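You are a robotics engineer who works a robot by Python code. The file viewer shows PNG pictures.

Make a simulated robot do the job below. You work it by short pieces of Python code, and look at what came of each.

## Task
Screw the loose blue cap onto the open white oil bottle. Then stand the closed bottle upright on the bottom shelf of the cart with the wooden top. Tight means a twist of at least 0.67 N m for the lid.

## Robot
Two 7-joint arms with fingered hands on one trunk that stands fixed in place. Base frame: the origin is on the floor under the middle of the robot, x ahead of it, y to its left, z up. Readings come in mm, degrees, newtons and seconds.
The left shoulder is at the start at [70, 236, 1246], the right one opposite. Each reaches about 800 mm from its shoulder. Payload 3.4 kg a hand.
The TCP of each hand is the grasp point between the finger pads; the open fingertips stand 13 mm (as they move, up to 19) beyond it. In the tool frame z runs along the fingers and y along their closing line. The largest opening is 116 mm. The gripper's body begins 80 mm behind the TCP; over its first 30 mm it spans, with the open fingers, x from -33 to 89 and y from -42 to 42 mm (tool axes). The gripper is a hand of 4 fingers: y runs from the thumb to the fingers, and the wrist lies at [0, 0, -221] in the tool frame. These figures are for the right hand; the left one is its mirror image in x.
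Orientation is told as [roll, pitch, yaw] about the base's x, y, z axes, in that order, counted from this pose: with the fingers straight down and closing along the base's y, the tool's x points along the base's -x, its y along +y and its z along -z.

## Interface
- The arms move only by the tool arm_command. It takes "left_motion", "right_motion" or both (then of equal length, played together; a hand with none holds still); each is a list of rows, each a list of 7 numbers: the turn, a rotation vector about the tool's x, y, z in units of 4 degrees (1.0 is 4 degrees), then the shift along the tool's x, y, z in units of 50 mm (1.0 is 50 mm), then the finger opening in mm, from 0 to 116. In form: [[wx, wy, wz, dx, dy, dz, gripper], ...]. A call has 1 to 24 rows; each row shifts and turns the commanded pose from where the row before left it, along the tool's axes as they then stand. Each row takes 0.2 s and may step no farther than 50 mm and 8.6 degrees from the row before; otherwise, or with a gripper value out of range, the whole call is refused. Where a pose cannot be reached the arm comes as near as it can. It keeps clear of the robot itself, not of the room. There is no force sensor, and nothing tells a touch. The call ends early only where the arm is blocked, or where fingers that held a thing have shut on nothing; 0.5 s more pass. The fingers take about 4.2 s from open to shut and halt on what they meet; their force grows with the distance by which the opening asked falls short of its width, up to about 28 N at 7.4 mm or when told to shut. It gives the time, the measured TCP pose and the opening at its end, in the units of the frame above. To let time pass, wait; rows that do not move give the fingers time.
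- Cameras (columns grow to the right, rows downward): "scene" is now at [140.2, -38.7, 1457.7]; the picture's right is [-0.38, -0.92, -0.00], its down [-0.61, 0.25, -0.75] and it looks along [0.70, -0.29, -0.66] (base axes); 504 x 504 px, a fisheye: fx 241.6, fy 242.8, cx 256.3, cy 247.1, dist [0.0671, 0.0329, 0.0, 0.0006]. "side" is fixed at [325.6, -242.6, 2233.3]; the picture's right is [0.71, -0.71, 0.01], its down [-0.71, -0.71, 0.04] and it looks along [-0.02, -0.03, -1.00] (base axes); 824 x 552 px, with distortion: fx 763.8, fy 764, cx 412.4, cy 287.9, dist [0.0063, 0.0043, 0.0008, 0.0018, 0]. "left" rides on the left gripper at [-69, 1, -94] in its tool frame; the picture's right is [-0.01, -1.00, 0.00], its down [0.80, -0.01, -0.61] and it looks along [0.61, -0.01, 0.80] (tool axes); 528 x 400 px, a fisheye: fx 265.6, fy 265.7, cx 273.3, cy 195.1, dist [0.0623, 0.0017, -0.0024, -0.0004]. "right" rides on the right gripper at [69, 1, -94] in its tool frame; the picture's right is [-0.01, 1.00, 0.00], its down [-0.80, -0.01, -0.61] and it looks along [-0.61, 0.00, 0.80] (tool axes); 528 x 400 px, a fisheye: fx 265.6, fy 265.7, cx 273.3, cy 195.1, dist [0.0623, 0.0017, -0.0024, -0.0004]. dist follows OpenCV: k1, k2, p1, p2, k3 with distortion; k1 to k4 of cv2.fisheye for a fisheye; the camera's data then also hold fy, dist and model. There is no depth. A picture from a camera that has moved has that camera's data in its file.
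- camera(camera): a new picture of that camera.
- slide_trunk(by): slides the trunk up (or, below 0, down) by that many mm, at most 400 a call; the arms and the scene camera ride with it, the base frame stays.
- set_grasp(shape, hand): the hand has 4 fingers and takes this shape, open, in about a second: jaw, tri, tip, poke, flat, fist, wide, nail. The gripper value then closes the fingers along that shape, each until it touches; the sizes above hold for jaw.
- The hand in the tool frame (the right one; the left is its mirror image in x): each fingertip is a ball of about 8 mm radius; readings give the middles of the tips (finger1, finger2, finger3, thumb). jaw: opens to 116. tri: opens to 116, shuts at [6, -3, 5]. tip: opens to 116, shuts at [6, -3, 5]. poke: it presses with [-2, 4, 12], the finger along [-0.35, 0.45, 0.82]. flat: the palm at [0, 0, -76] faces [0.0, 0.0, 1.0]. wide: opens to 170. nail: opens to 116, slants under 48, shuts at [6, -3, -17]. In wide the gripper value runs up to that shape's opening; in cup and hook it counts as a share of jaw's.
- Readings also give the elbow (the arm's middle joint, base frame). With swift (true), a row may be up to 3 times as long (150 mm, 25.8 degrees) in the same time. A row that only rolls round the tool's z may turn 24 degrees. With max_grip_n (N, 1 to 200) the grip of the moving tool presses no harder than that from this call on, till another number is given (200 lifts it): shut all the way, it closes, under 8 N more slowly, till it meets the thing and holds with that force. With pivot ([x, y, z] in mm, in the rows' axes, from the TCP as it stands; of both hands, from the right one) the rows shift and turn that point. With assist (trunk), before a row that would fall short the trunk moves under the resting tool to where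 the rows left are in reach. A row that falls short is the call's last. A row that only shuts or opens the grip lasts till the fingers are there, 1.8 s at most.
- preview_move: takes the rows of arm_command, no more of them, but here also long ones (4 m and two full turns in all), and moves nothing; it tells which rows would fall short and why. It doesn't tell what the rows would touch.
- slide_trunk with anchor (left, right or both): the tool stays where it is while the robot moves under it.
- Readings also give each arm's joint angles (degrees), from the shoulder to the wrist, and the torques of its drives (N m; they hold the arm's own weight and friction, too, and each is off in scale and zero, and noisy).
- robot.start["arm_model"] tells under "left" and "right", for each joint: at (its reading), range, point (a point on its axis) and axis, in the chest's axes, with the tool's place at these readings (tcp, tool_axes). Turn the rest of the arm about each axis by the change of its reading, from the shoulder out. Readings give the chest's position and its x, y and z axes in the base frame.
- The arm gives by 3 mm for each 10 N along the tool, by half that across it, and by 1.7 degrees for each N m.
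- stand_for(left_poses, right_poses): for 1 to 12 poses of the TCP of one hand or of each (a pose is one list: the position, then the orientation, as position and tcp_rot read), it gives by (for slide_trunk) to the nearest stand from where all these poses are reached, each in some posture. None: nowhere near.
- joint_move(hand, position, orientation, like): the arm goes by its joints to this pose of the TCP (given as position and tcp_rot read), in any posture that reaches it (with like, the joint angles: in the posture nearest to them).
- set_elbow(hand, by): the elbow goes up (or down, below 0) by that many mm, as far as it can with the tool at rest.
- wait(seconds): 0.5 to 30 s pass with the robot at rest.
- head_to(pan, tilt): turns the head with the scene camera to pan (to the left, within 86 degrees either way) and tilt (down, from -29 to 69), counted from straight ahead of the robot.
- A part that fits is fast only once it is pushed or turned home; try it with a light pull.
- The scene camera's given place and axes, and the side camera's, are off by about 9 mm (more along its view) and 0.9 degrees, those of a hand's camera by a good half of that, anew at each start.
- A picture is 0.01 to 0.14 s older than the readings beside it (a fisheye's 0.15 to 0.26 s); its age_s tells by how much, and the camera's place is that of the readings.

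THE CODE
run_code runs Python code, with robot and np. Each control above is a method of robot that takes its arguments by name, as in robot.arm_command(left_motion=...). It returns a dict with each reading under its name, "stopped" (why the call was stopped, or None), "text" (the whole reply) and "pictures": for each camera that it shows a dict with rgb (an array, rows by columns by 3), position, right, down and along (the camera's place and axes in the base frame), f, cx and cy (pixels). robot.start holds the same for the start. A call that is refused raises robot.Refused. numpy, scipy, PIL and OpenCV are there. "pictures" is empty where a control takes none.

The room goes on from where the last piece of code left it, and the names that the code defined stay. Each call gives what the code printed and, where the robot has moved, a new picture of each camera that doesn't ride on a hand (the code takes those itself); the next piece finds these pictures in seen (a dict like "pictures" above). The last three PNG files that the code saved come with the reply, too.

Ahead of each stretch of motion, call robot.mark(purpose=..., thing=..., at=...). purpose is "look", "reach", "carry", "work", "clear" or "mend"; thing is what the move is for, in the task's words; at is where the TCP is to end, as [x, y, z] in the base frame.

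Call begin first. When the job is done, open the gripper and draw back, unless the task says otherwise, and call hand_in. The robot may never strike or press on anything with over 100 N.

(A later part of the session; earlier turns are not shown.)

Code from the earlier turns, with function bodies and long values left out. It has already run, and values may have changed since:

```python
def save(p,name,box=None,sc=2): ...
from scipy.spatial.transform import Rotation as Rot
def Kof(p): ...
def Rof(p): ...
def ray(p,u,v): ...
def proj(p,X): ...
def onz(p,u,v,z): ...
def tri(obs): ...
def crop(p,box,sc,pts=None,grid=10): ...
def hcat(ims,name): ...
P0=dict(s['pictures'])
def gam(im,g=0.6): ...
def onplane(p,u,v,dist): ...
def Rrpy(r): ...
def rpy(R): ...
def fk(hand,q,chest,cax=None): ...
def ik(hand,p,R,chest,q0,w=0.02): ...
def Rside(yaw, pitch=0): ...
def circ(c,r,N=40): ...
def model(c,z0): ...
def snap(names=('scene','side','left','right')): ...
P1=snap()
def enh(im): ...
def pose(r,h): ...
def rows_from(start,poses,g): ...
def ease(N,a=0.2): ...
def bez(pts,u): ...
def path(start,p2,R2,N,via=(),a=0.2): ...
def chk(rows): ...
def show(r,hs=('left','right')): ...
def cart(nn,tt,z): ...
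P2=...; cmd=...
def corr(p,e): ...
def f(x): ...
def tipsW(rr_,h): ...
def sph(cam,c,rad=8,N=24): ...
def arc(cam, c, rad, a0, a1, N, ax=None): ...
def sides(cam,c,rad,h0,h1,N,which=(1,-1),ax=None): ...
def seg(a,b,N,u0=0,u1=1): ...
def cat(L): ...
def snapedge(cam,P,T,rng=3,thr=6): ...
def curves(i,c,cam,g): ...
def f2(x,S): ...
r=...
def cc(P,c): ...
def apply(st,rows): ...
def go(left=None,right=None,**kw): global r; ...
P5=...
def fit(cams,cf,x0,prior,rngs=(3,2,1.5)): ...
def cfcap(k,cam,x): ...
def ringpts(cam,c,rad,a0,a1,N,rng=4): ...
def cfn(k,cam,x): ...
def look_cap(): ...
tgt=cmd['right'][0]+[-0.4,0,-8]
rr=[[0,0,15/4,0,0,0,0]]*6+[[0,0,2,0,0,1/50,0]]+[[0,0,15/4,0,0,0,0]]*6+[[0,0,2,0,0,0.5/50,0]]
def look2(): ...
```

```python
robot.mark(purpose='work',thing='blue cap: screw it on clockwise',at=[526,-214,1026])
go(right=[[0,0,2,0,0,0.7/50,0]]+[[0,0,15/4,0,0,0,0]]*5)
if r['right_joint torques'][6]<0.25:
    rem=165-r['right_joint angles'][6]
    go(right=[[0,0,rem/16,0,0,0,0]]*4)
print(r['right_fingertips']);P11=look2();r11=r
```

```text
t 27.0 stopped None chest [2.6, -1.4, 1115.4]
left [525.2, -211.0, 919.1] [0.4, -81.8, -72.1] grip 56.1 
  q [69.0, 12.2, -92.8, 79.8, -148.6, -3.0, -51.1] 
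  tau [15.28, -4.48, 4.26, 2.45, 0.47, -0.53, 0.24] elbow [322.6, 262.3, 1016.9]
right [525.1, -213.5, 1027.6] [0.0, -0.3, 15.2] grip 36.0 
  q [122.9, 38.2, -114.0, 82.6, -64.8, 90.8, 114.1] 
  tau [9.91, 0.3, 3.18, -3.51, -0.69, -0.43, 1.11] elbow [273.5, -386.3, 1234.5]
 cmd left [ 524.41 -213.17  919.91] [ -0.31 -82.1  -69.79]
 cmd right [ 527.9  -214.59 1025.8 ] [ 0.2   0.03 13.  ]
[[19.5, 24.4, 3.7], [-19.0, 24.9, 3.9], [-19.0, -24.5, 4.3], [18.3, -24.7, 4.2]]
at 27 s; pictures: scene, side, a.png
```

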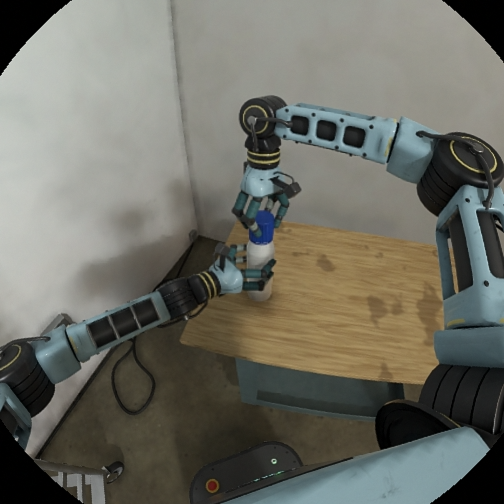

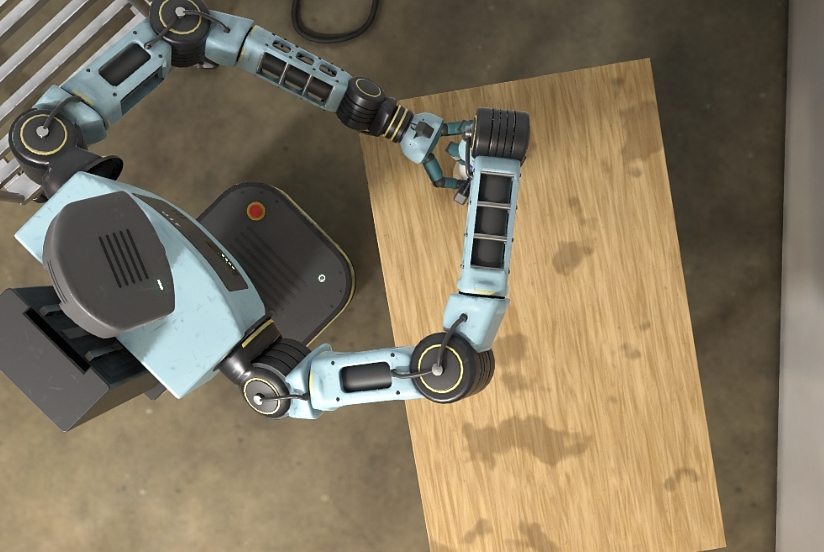

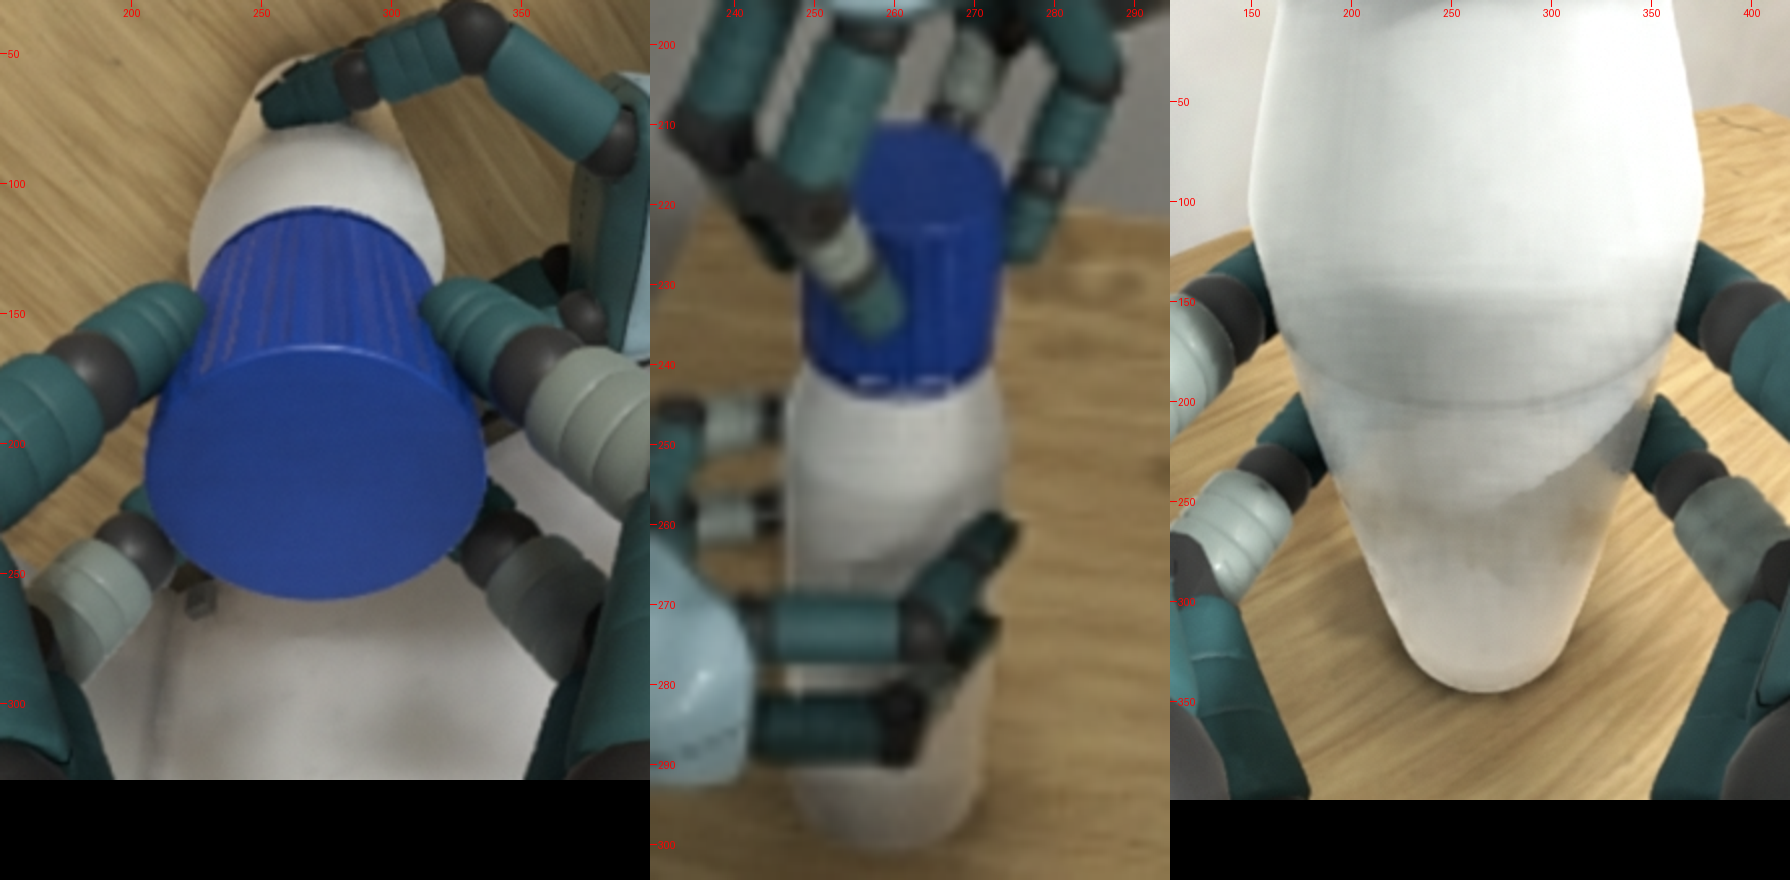

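```python
st=cmd['right'];tgt=np.array([505,-290,1100.])
pr=path(st,st[0]+[0,0,42],st[1],2,a=0);pr+=path(pr[-1],tgt,Rrpy([0,0,8]),4,via=[[527,-216,1105]],a=0)
rr=[[0,0,0,0,0,0,68]]+rows_from(st,pr,68)
pk=path(pr[-1],[-60,-520,1070],Rrpy([0,0,-30]),17,via=[[340,-560,1090]],a=0.05)
print(robot.preview_move(right_motion=rr+rows_from(pr[-1],pk,68))['text'])
robot.mark(purpose='clear',thing='blue cap',at=[float(v) for v in tgt])
go(right=rr)
P12=snap();r12=r
cams={'scene':cc(P12,'scene'),'side':cc(P12,'side')}
def cft(k,cam,x):
    if k=='side':return arc(cam,x[:3],26.8,100,260,16)
    return cat([arc(cam,x[:3],26.8,100,260,16),sides(cam,x[:3],26.8,-40,-4,8)])
xt=fit(cams,cft,np.array([525,-213.5,1046]),np.array([5,5,5.]))[0];print('cap top',xt)
M=np.vstack([circ(xt,26.8),circ(xt-[0,0,48],26.8)])
hcat([crop(P12['scene'],(235,200,290,305),9),crop(P12['scene'],(235,200,290,305),9,proj(cams['scene'],M)),crop(P12['side'],(430,110,520,210),8,proj(cams['side'],M))],'a.png')
```

```text
right hand would fall short: row 13, 14, 15, 16, 17, 18, 19, 20, 21, 22, 23, 24 (row 13: joint 1, 6 at its end (1 is at the shoulder); short by 11.0 mm and 1.0 degrees; another posture of the arm reaches the last pose; with assist the robot looks for a place from which the rows are in reach)
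right fingertips at the last pose, as now bent (base frame): [[-65.0, -489.0, 1065.0], [-32.0, -507.0, 1065.0], [-57.0, -550.0, 1065.0], [-89.0, -531.0, 1065.0]]
t 29.9 stopped None chest [2.7, -2.0, 1115.3]
left [525.8, -211.3, 919.1] [0.0, -81.8, -69.9] grip 56.3 
  q [65.9, 12.4, -89.2, 81.1, -150.1, 0.2, -52.7] 
  tau [15.57, -3.19, 4.79, 1.82, 0.0, -0.44, -0.06] elbow [321.2, 266.4, 1005.2]
right [503.8, -290.3, 1099.1] [0.2, -0.2, 7.7] grip 66.6 
  q [132.1, 46.2, -114.7, 79.9, -63.7, 101.8, 112.3] 
  tau [10.37, -3.89, 4.63, -2.19, -0.03, 0.05, -0.07] elbow [233.2, -416.7, 1245.7]
 cmd left [ 524.41 -213.17  919.91] [ -0.31 -82.1  -69.79]
 cmd right [ 505. -290. 1100.] [0. 0. 8.]
cap top [ 524.5  -213.37 1045.31]
at 30 s; pictures: scene, side, a.png
```

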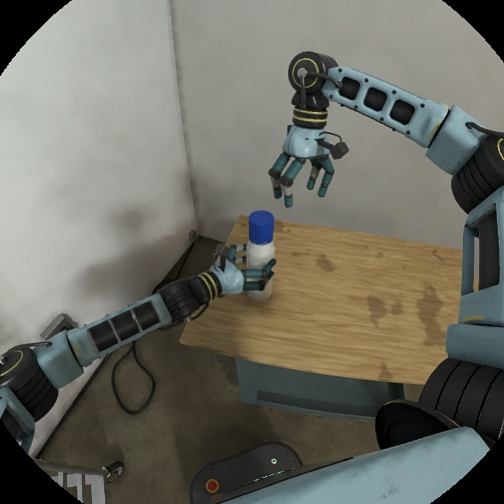

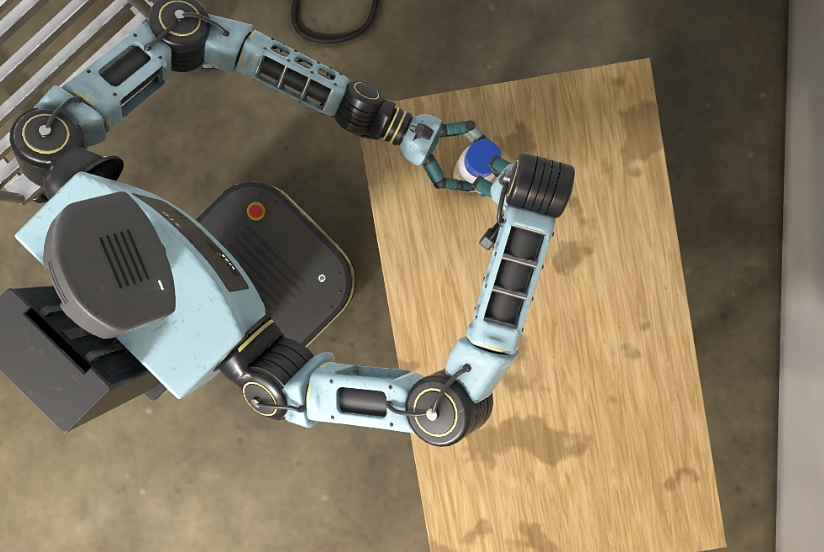

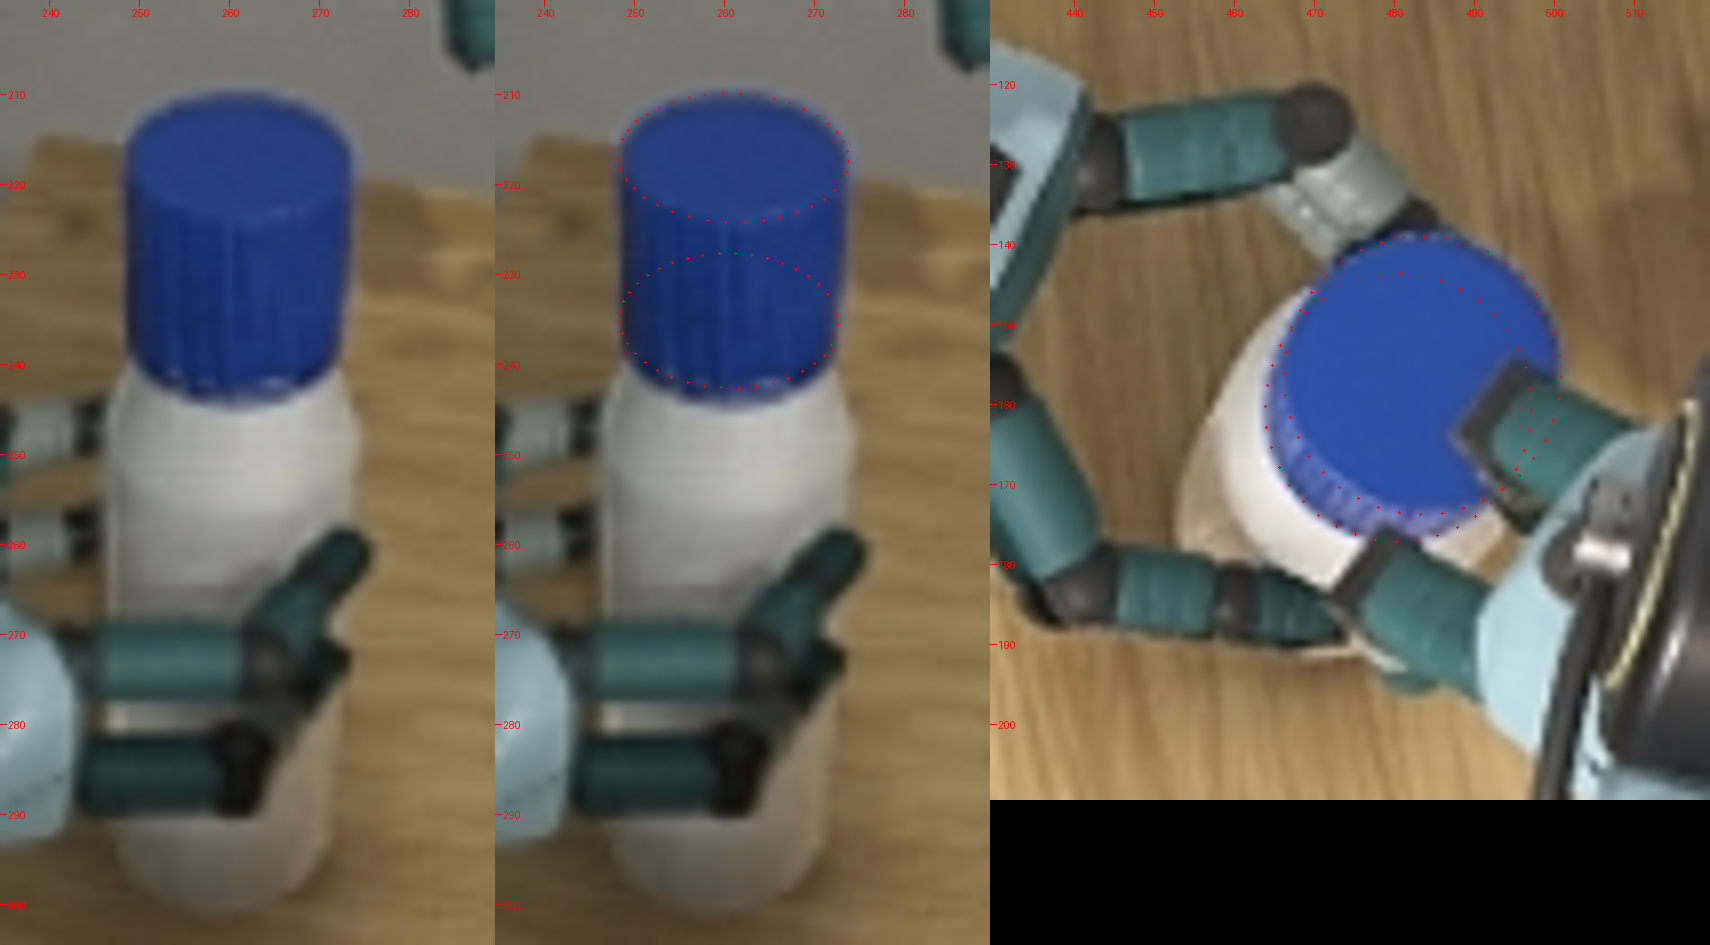

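```python
A=np.array([457.8,25.6]);B=np.array([914.6,-292.4]);n=(B-A)/np.linalg.norm(B-A);t=np.array([n[1],-n[0]])
def nt(p): return np.array([(np.array(p[:2])-A)@n,(np.array(p[:2])-A)@t,p[2]])
st=cmd['right']
for end,via,o in[([-60,-520,880],[[400,-520,880]],[0,0,-30]),([-90,-560,900],[[400,-620,900]],[0,0,-30]),([-90,-560,950],[[400,-650,950]],[0,0,-30]),([-40,-490,860],[[380,-480,880]],[0,0,-30]),([-120,-600,1000],[[400,-700,1000]],[0,0,-30])]:
    pk=path(st,end,Rrpy(o),24,via=via,a=0.08);rr=rows_from(st,pk,68)
    print(end,nt(end),chk(rr),robot.preview_move(right_motion=rr)['text'].split('\n')[0])
sdc=cc(P12,'side');lfc=cc(P0,'left');scc=cc(P0,'scene')
print('rack post foot',tri([(sdc,189,52),(scc,119,472),(lfc,136,76)]))
for uv in[(136,76),(157,185)]: print(onz(lfc,*uv,130))
for uv in[(189,54),(84,143)]: print(onz(sdc,*uv,130))
st=cmd['left']
for tt in(240,280,320):
  for yaw in(-70,-80,-90):
    end=cart(-80,tt,945);pl=path(st,end,Rot.from_euler('z',yaw+70,degrees=True).as_matrix()@st[1],16,via=[st[0]+[0,0,50]],a=0.15)
    print(tt,yaw,end,robot.preview_move(left_motion=rows_from(st,pl,0))['text'].split('\n')[0])
```

```text
[-60, -520, 880] [-113.24  743.62  880.  ] (np.float64(1.675238795003692), np.float64(38.0853274690525)) right hand would fall short: row 18, 19, 20, 21, 22, 23, 24 (row 18: joint 2 at its end (1 is at the shoulder); short by 12.0 mm and 1.0 degrees; another posture of the arm reaches the last pose; with assist the robot looks for a place from which the rows are in reach)
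[-90, -560, 900] [-115.01  793.59  900.  ] (np.float64(1.675238795003692), np.float64(40.54984125332833)) right hand would fall short: row 19, 20, 21, 22, 23, 24 (row 19: joint 2 at its end (1 is at the shoulder); short by 36.0 mm and 2.0 degrees; another posture of the arm reaches the last pose; with assist the robot looks for a place from which the rows are in reach)
[-90, -560, 950] [-115.01  793.59  950.  ] (np.float64(1.675238795003692), np.float64(40.735396404990254)) right hand would fall short: row 19, 20, 21, 22, 23, 24 (row 19: joint 2, 6 at its end (1 is at the shoulder); short by 8.0 mm and 0.0 degrees; another posture of the arm reaches the last pose; with assist the robot looks for a place from which the rows are in reach)
[-40, -490, 860] [-113.97  707.57  860.  ] (np.float64(1.675238795003692), np.float64(35.13277741352945)) right hand would fall short: row 18, 19, 20, 21, 22, 23, 24 (row 18: joint 2 at its end (1 is at the shoulder); short by 16.0 mm and 1.0 degrees; another posture of the arm reaches the last pose; with assist the robot looks for a place from which the rows are in reach)
[-120, -600, 1000] [-116.78  843.56 1000.  ] (np.float64(1.675238795003692), np.float64(43.193863149947646)) right hand would fall short: row 20, 21, 22, 23, 24 (row 20: joint 2, 6 at its end (1 is at the shoulder); short by 16.0 mm and 1.0 degrees; another posture of the arm reaches the last pose; with assist the robot looks for a place from which the rows are in reach)
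rack post foot (array([305.4, 564.5, 153.4]), [4.8, 5.7, 6.7])
[303.92 583.39 130.  ]
[-321.52  611.05  130.  ]
[296.47 569.6  130.  ]
[-78.03 599.34 130.  ]
240 -70 [ 255.02 -125.66  945.  ] every row is in reach
240 -80 [ 255.02 -125.66  945.  ] every row is in reach
240 -90 [ 255.02 -125.66  945.  ] every row is in reach
280 -70 [ 232.17 -158.49  945.  ] left hand would fall short: row 16 (row 16: the arm would meet the robot's body; short by 12.0 mm and 0.0 degrees; the last pose is in reach with the trunk moved by 50.0 mm; with assist the robot looks for a place from which the rows are in reach)
280 -80 [ 232.17 -158.49  945.  ] every row is in reach
280 -90 [ 232.17 -158.49  945.  ] every row is in reach
320 -70 [ 209.31 -191.32  945.  ] left hand would fall short: row 15, 16 (row 15: the arm would meet the robot's body; short by 18.0 mm and 0.0 degrees; the last pose is in reach with the trunk moved by 100.0 mm; with assist the robot looks for a place from which the rows are in reach)
320 -80 [ 209.31 -191.32  945.  ] every row is in reach
320 -90 [ 209.31 -191.32  945.  ] every row is in reach
at 30 s; pictures: scene, side
```

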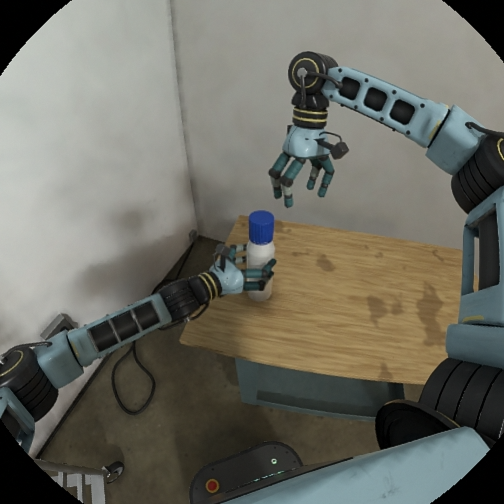

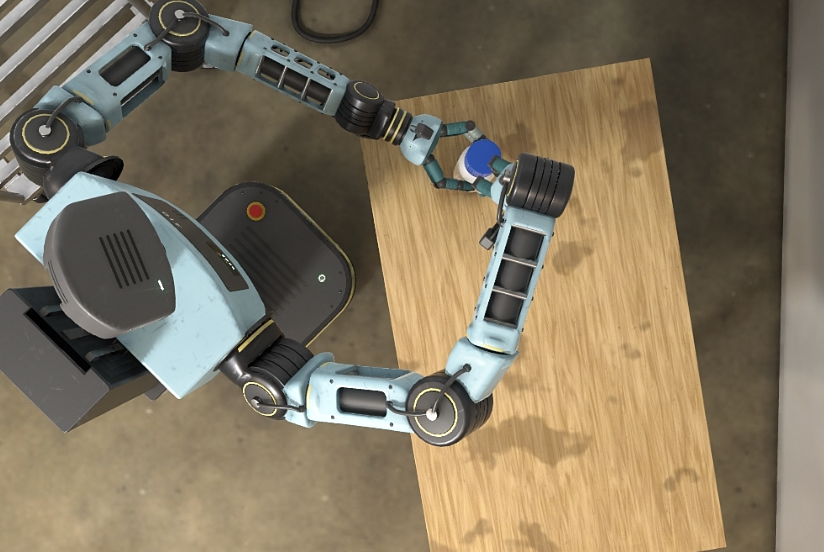

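```python
ch=np.array(r['chest position']);q0=np.array(r['right_joint angles'])
for end,o in[([-80,-540,900],[0,0,-40]),([-80,-540,1000],[0,0,-40]),([-100,-570,900],[0,0,-90])]:
  for seed in([-50,70,0,100,-90,90,60],[-10,100,0,100,-90,90,60],[110,140,-110,90,-80,90,60],[90,140,-90,90,-80,90,60]):
    q,e=ik('right',np.array(end),Rrpy(o),ch,seed);print(end,q.round(0),round(e,1),'elbow',fk('right',q,ch)[2][3].round(0))
    if e<3: print('    ',[tuple(fk('right',q0+(q-q0)*u,ch)[0].round(0).astype(int).tolist()) for u in np.linspace(0,1,9)])
```

```text
[-80, -540, 900] [ -66.    2.  103.  120. -105.  113.   66.] 0.0 elbow [-181. -275. 1010.]
     [(500, -289, 1100), (488, -175, 1048), (458, -97, 1022), (442, -76, 1012), (444, -118, 981), (422, -216, 904), (320, -344, 811), (128, -465, 786), (-80, -540, 900)]
[-80, -540, 900] [ -11.  147. -119.  120.   39.   43.  -18.] 0.1 elbow [  97. -406. 1330.]
     [(500, -289, 1100), (451, -283, 965), (377, -278, 875), (301, -283, 822), (229, -305, 791), (155, -349, 775), (73, -408, 781), (-11, -476, 820), (-80, -540, 900)]
[-80, -540, 900] [ -11.  147. -119.  120.   39.   43.  -18.] 0.1 elbow [  97. -406. 1330.]
     [(500, -289, 1100), (451, -283, 965), (377, -278, 875), (301, -283, 822), (229, -305, 791), (155, -349, 775), (73, -408, 781), (-11, -476, 820), (-80, -540, 900)]
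[-80, -540, 900] [ -11.  147. -119.  120.   39.   43.  -18.] 0.1 elbow [  97. -406. 1330.]
     [(500, -289, 1100), (451, -283, 965), (377, -278, 875), (301, -283, 822), (229, -305, 791), (155, -349, 775), (73, -408, 781), (-11, -476, 820), (-80, -540, 900)]
[-80, -540, 1000] [-66.   1. 115. 123. -99. 115.  67.] 59.6 elbow [-184. -269. 1015.]
[-80, -540, 1000] [ 87. 147. -73.  88. -87. 115.  72.] 121.0 elbow [-144. -408. 1135.]
[-80, -540, 1000] [ 87. 147. -73.  88. -87. 115.  72.] 121.0 elbow [-144. -408. 1135.]
[-80, -540, 1000] [ 87. 147. -73.  88. -87. 115.  72.] 121.0 elbow [-144. -408. 1135.]
[-100, -570, 900] [ -66.    7.  103.  111. -108.  113.  111.] 0.0 elbow [-178. -296. 1012.]
     [(500, -289, 1100), (493, -182, 1050), (471, -111, 1021), (461, -95, 1004), (461, -142, 962), (430, -244, 879), (316, -374, 788), (113, -495, 772), (-100, -570, 900)]
[-100, -570, 900] [   2.  147. -122.  111.   23.   42.   45.] 0.0 elbow [  48. -405. 1331.]
     [(500, -289, 1100), (461, -295, 972), (396, -300, 878), (322, -313, 814), (244, -341, 774), (160, -385, 755), (68, -443, 764), (-24, -508, 811), (-100, -570, 900)]
[-100, -570, 900] [   2.  147. -122.  111.   23.   42.   45.] 0.1 elbow [  48. -405. 1331.]
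     [(500, -289, 1100), (461, -295, 972), (396, -300, 878), (322, -313, 814), (244, -341, 774), (160, -385, 755), (68, -443, 764), (-24, -508, 811), (-100, -570, 900)]
[-100, -570, 900] [   2.  147. -122.  111.   23.   42.   45.] 0.1 elbow [  48. -405. 1331.]
     [(500, -289, 1100), (461, -295, 972), (396, -300, 878), (322, -313, 814), (244, -341, 774), (160, -385, 755), (68, -443, 764), (-24, -508, 811), (-100, -570, 900)]
at 30 s; pictures: none, as the robot has not moved
```

```python
st=cmd['right']
for nn,tt,z,o in[(-105,880,880,[0,0,-30]),(-105,920,880,[0,0,-30]),(-105,960,880,[0,0,-30]),(-105,990,880,[0,0,-30]),(-105,920,950,[0,0,-30]),(-105,960,950,[0,0,-30]),(-120,980,900,[0,0,-30])]:
    end=cart(nn,tt,z)
    pk=path(st,end,Rrpy(o),24,via=[[300,-700,950]],a=0.08);rr=rows_from(st,pk,68)
    print(end,np.round(chk(rr),1),robot.preview_move(right_motion=rr)['text'].split('\n')[0])
    q,e=ik('right',end,Rrpy(o),ch,[100,135,-90,50,-80,90,60]);print('    ',q.round(0),round(e,1),fk('right',q,ch)[2][3].round(0))
pts=np.vstack([circ([-190,-700,z],120) for z in(0,400,900)])
hcat([crop(P0['left'],(0,0,528,400),1.8,proj(cc(P0,'left'),pts),grid=0),crop(P2['right'],(0,0,528,400),1.8,proj(cc(P2,'right'),pts),grid=0)],'a.png')
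hcat([crop(P5['right'],(0,0,528,400),1.8,proj(cc(P5,'right'),pts),grid=0),crop(P12['side'],(0,0,824,552),1.1,proj(cc(P12,'side'),pts),grid=0)],'b.png')
```

```text
[-131.15 -636.64  880.  ] [ 1.7 40.3] right hand would fall short: row 19, 20, 21, 22, 23, 24 (row 19: joint 2, 6 at its end (1 is at the shoulder); short by 18.0 mm and 1.0 degrees; another posture of the arm reaches the last pose; with assist the robot looks for a place from which the rows are in reach)
     [  33.  147. -122.   90.  -18.   47.   15.] 0.1 [ -62. -405. 1287.]
[-154.01 -669.47  880.  ] [ 1.7 40.5] right hand would fall short: row 20, 21, 22, 23, 24 (row 20: joint 2, 6 at its end (1 is at the shoulder); short by 32.0 mm and 1.0 degrees; another posture of the arm reaches the last pose; with assist the robot looks for a place from which the rows are in reach)
     [  49.  147. -120.   77.  -35.   57.   23.] 0.0 [-103. -406. 1246.]
[-176.86 -702.3   880.  ] [ 1.7 40.8] every row is in reach
     [  73.  147. -108.   60.  -63.   75.   27.] 0.0 [-138. -408. 1170.]
[-194.   -726.92  880.  ] [ 1.7 42.3] every row is in reach
     [ 90. 141. -93.  43. -88.  88.  22.] 0.0 [-125. -430. 1112.]
[-154.01 -669.47  950.  ] [ 1.7 40.4] right hand would fall short: row 21, 22, 23, 24 (row 21: joint 2, 6 at its end (1 is at the shoulder); short by 39.0 mm and 2.0 degrees; another posture of the arm reaches the last pose; with assist the robot looks for a place from which the rows are in reach)
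     [ 107.  147.  -66.   68. -118.  115.   32.] 17.8 [-139. -407. 1062.]
[-176.86 -702.3   950.  ] [ 1.7 40.7] every row is in reach
     [  96.  147.  -72.   59. -106.  105.   29.] 0.0 [-144. -408. 1100.]
[-200.6  -710.14  900.  ] [ 1.7 42.5] every row is in reach
     [ 88. 146. -91.  51. -88.  90.  24.] 0.0 [-142. -411. 1122.]
at 30 s; pictures: scene, side, a.png, b.png
```

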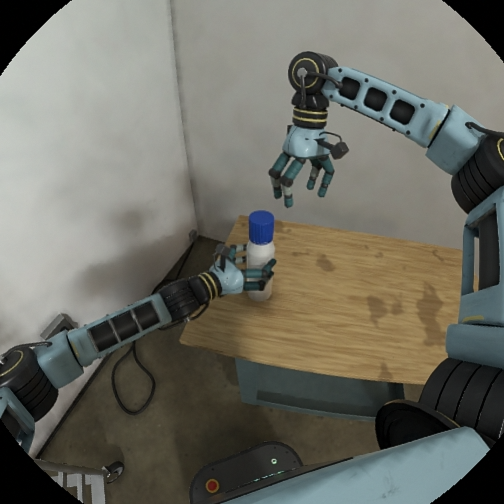

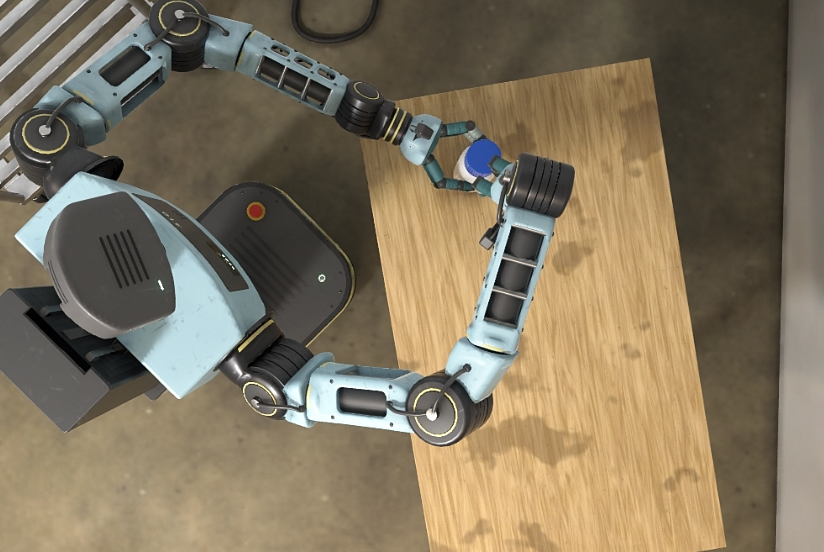

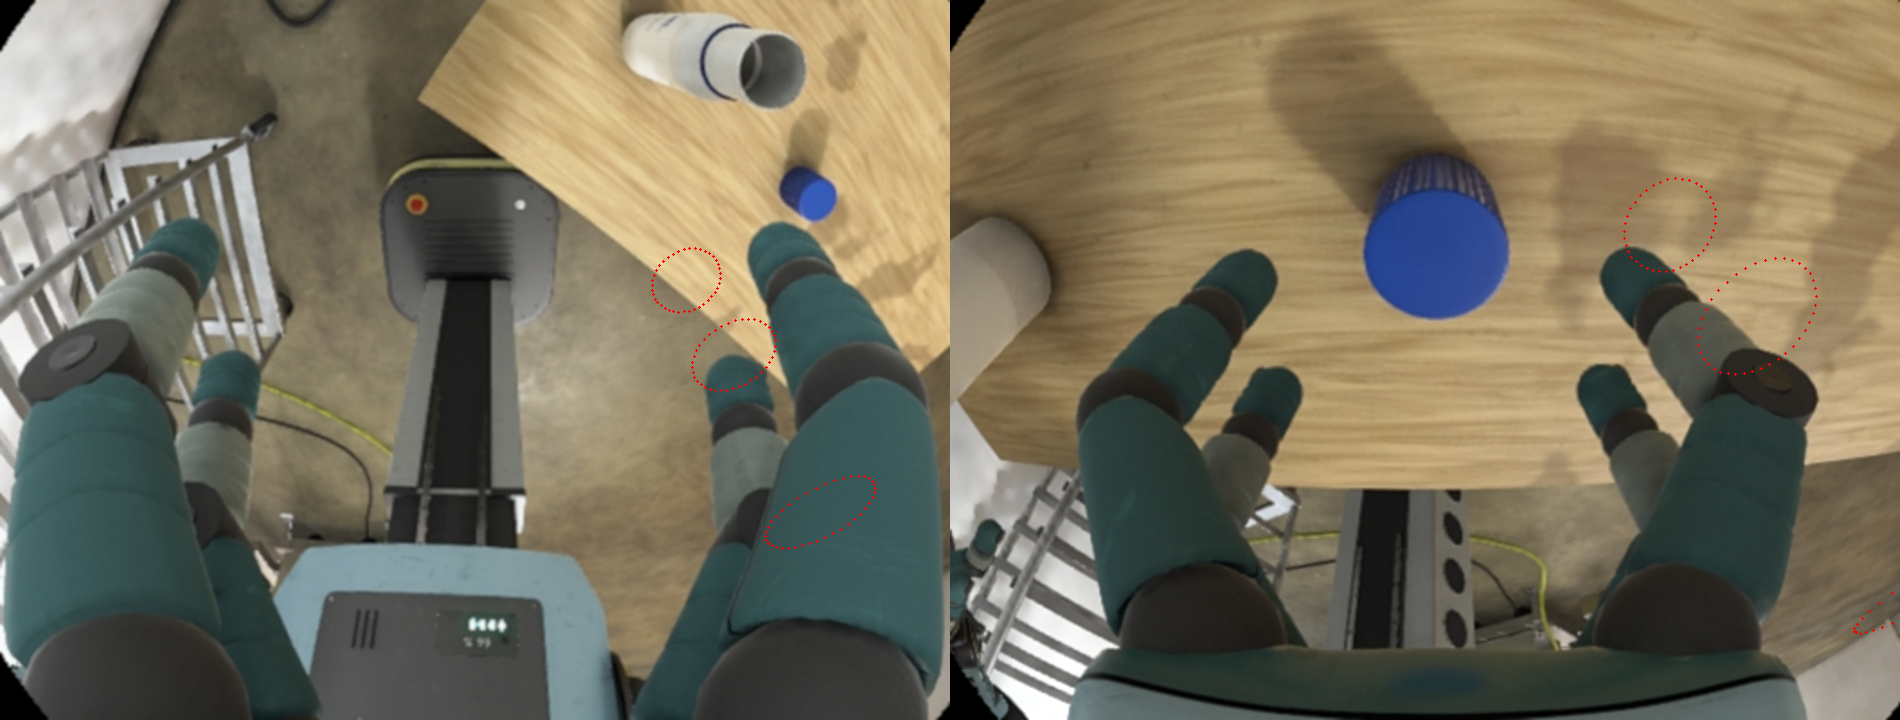

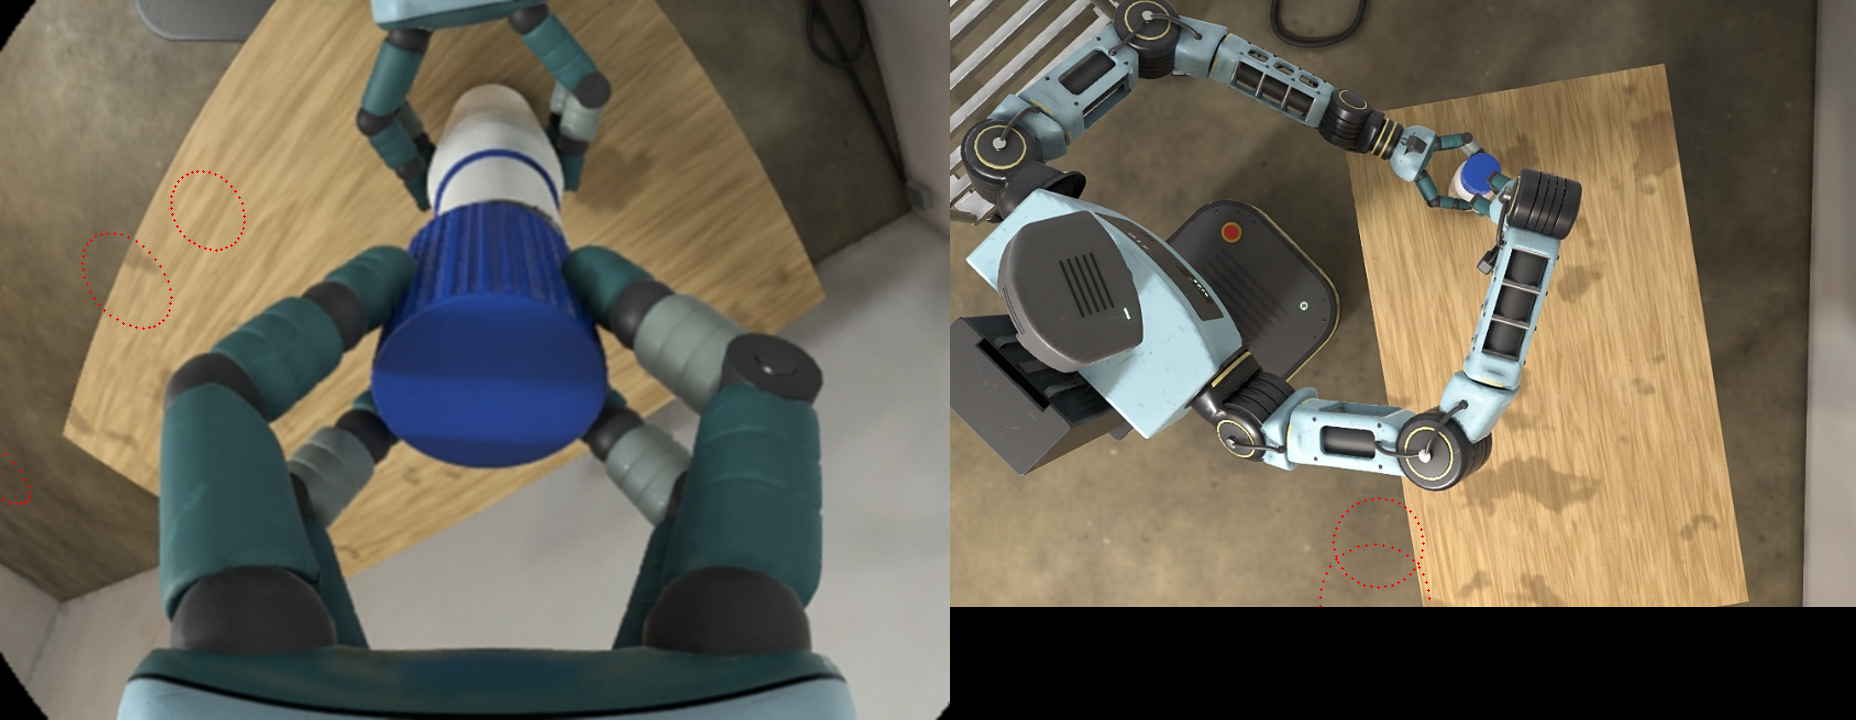

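```python
pk=path(cmd['right'],cart(-120,980,900),Rrpy([0,0,-33]),24,via=[[300,-700,950]],a=0.08)
st=cmd['left'];Lgrasp=pose(r,'left');Lcmd0=st
def Ryaw(yaw): return Rot.from_euler('z',yaw+70,degrees=True).as_matrix()@Lcmd0[1]
end=cart(-80,285,945)
pl=[st]*4+path(st,end,Ryaw(-80),20,via=[st[0]+[0,0,50],[430,-200,960]],a=0.2)
rl=rows_from(st,pl,0);rr=rows_from(cmd['right'],pk,68)
pv=robot.preview_move(left_motion=rl,right_motion=rr);print(pv['text'],chk(rl))
if 'every row is in reach' in pv['text']:
    robot.mark(purpose='carry',thing='closed oil bottle',at=[float(v) for v in end])
    go(left=rl,right=rr)
    P13=snap();r13=r
    gam(crop(P13['left'],(0,0,528,400),2.5,grid=50),.8).save('a.png');crop(P13['right'],(0,0,528,400),2,grid=50).save('b.png')
```

```text
every row is in reach
left fingertips at the last pose, as now bent (base frame): [[266.0, -163.0, 963.0], [265.0, -158.0, 925.0], [193.0, -169.0, 925.0], [194.0, -175.0, 963.0]]
right fingertips at the last pose, as now bent (base frame): [[-194.0, -663.0, 895.0], [-163.0, -684.0, 895.0], [-209.0, -755.0, 895.0], [-239.0, -734.0, 895.0]] (np.float64(0.5830903790087529), np.float64(31.21847403603607))
t 36.2 stopped None chest [-0.6, -2.0, 1115.5]
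left [227.8, -163.0, 943.7] [2.1, -81.7, -82.0] grip 56.3 
  q [8.5, 25.6, -67.2, 138.7, -156.1, 34.8, -94.1] 
  tau [5.84, -4.98, 1.79, 8.35, 0.24, -1.62, -0.02] elbow [118.9, 329.3, 863.5]
right [-200.0, -708.3, 898.1] [0.1, 0.0, -33.1] grip 66.7 
  q [105.5, 145.1, -71.9, 52.0, -117.2, 102.5, 24.8] 
  tau [-9.81, -3.68, 3.65, 2.72, 0.03, -0.04, -0.03] elbow [-134.6, -415.2, 1066.9]
 cmd left [ 229.31 -162.6   945.  ] [ -0.31 -82.1  -79.79]
 cmd right [-200.6  -710.14  900.  ] [  0.   0. -33.]
at 36 s; pictures: scene, side, a.png, b.png
```

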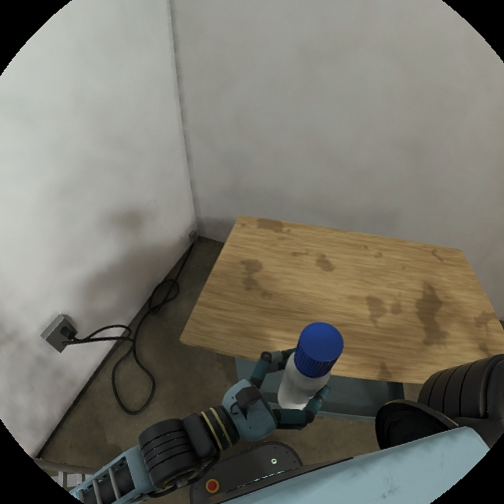

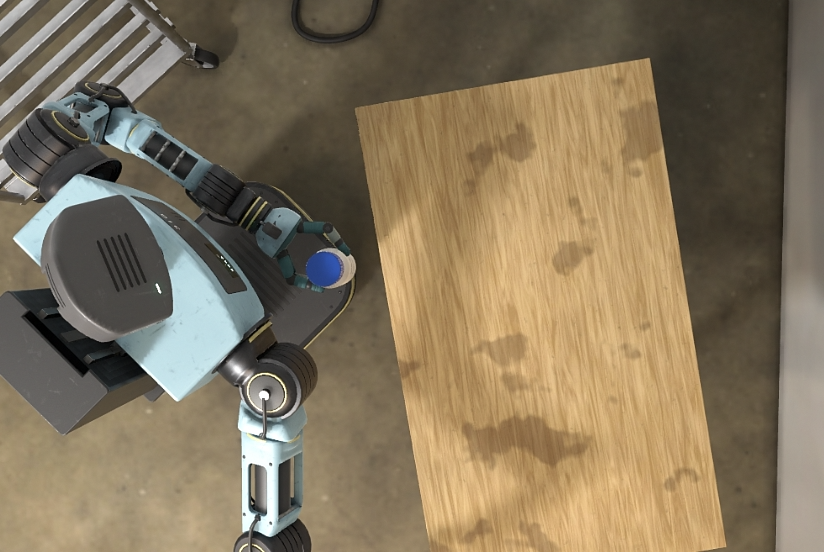

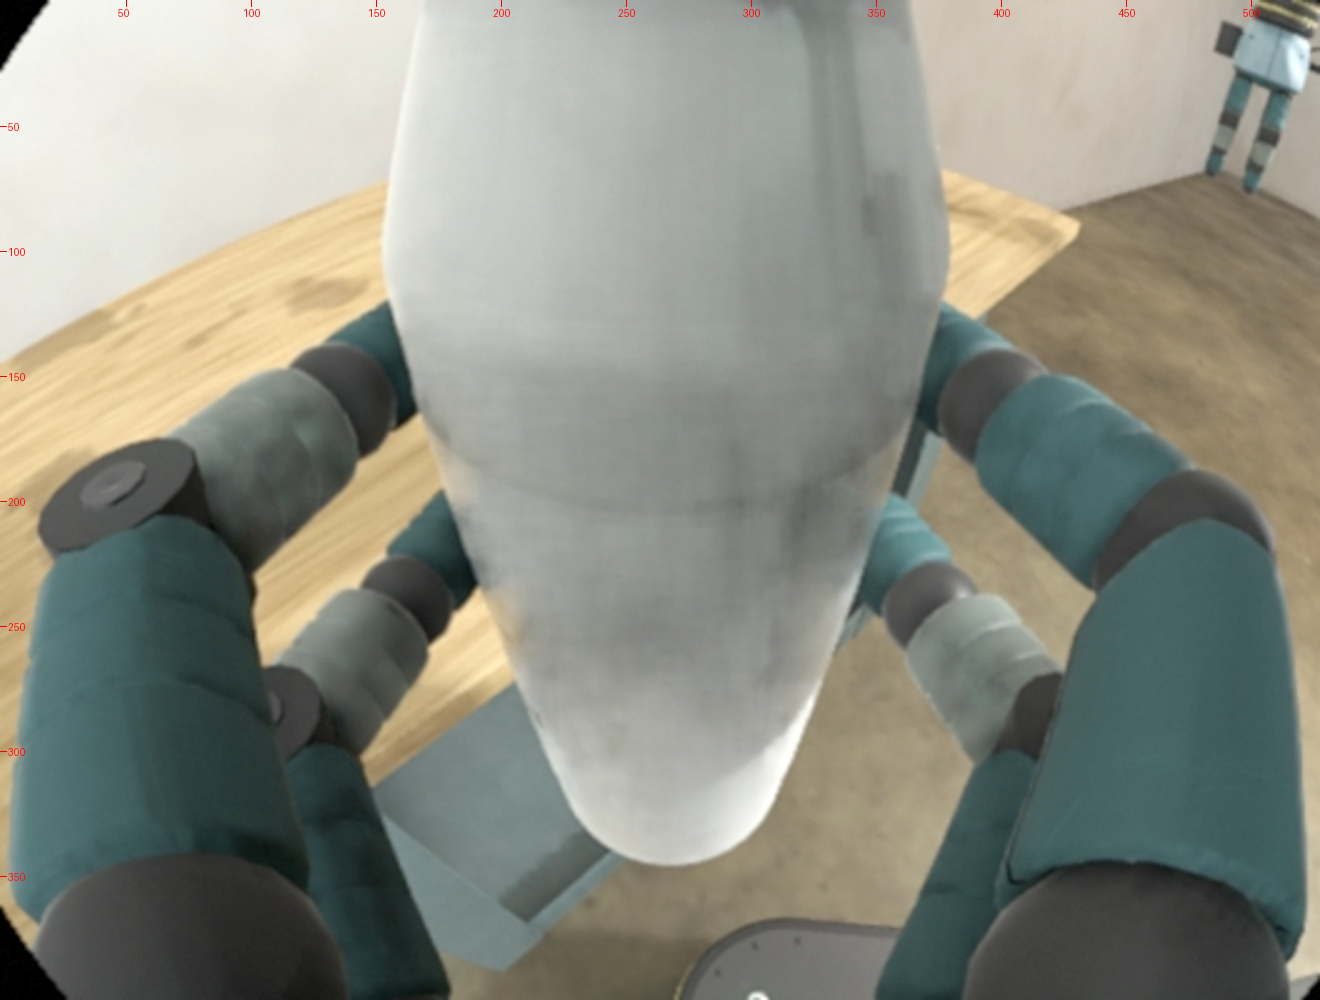

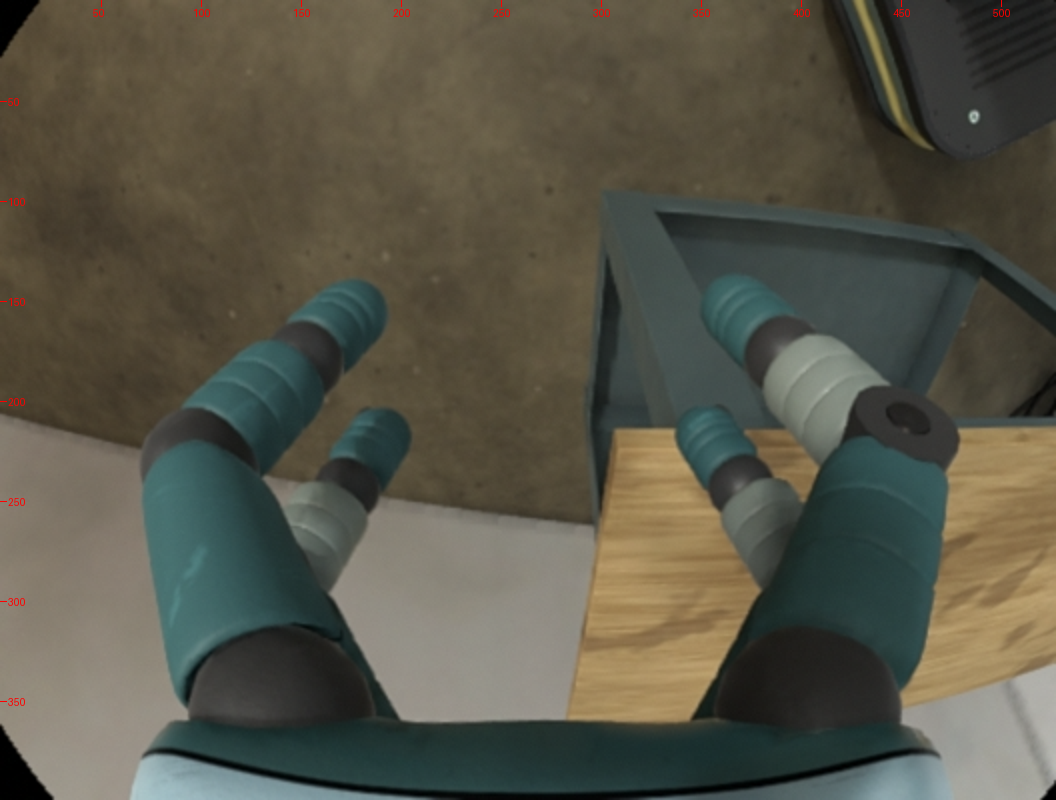

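```python
l13,r13c=cc(P13,'left'),cc(P13,'right')
for nm,o in(('lip corner',[(l13,211,368),(scc,255.7,406),(cc(P1,'scene'),256,398.8),(r13c,476,123)]),('low corner',[(l13,200.5,388),(scc,242,407.5),(r13c,484,115)])):
    X_,e=tri(o);print(nm,nt(X_),e)
robot.mark(purpose='carry',thing='closed oil bottle',at=[228,-163,544])
r=robot.slide_trunk(by=-400);show(r)
for h in cmd: cmd[h]=(cmd[h][0]+[0,0,-400],cmd[h][1])
P14=snap();r14=r
gam(crop(P14['left'],(0,0,528,400),2.5,grid=50),.8).save('a.png');gam(crop(P14['right'],(228,0,528,400),3.5,grid=20),.7).save('b.png');gam(crop(P14['scene'],(100,130,504,470),3.5,grid=20),.7).save('c.png')
```

```text
lip corner [ 67.04 185.57 172.7 ] [1.8, 3.9, 1.3, 3.7]
low corner [ 48.04 118.37 132.6 ] [3.1, 1.5, 3.6]
t 41.6 stopped None chest [0.7, -1.2, 715.7]
left [227.2, -161.9, 543.9] [2.3, -81.8, -82.3] grip 56.3 
  q [8.5, 25.2, -67.1, 138.6, -156.1, 35.1, -94.1] 
  tau [6.0, -5.55, 1.9, 8.65, 0.15, -1.58, 0.11] elbow [117.9, 331.6, 460.6]
right [-201.1, -708.9, 500.8] [0.2, 0.0, -33.1] grip 66.7 
  q [105.6, 145.2, -71.6, 52.3, -117.4, 102.8, 24.9] 
  tau [-9.9, -3.58, 3.73, 2.17, -0.04, -0.01, -0.11] elbow [-135.1, -417.4, 669.6]
at 42 s; pictures: scene, side, a.png, b.png, c.png
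```

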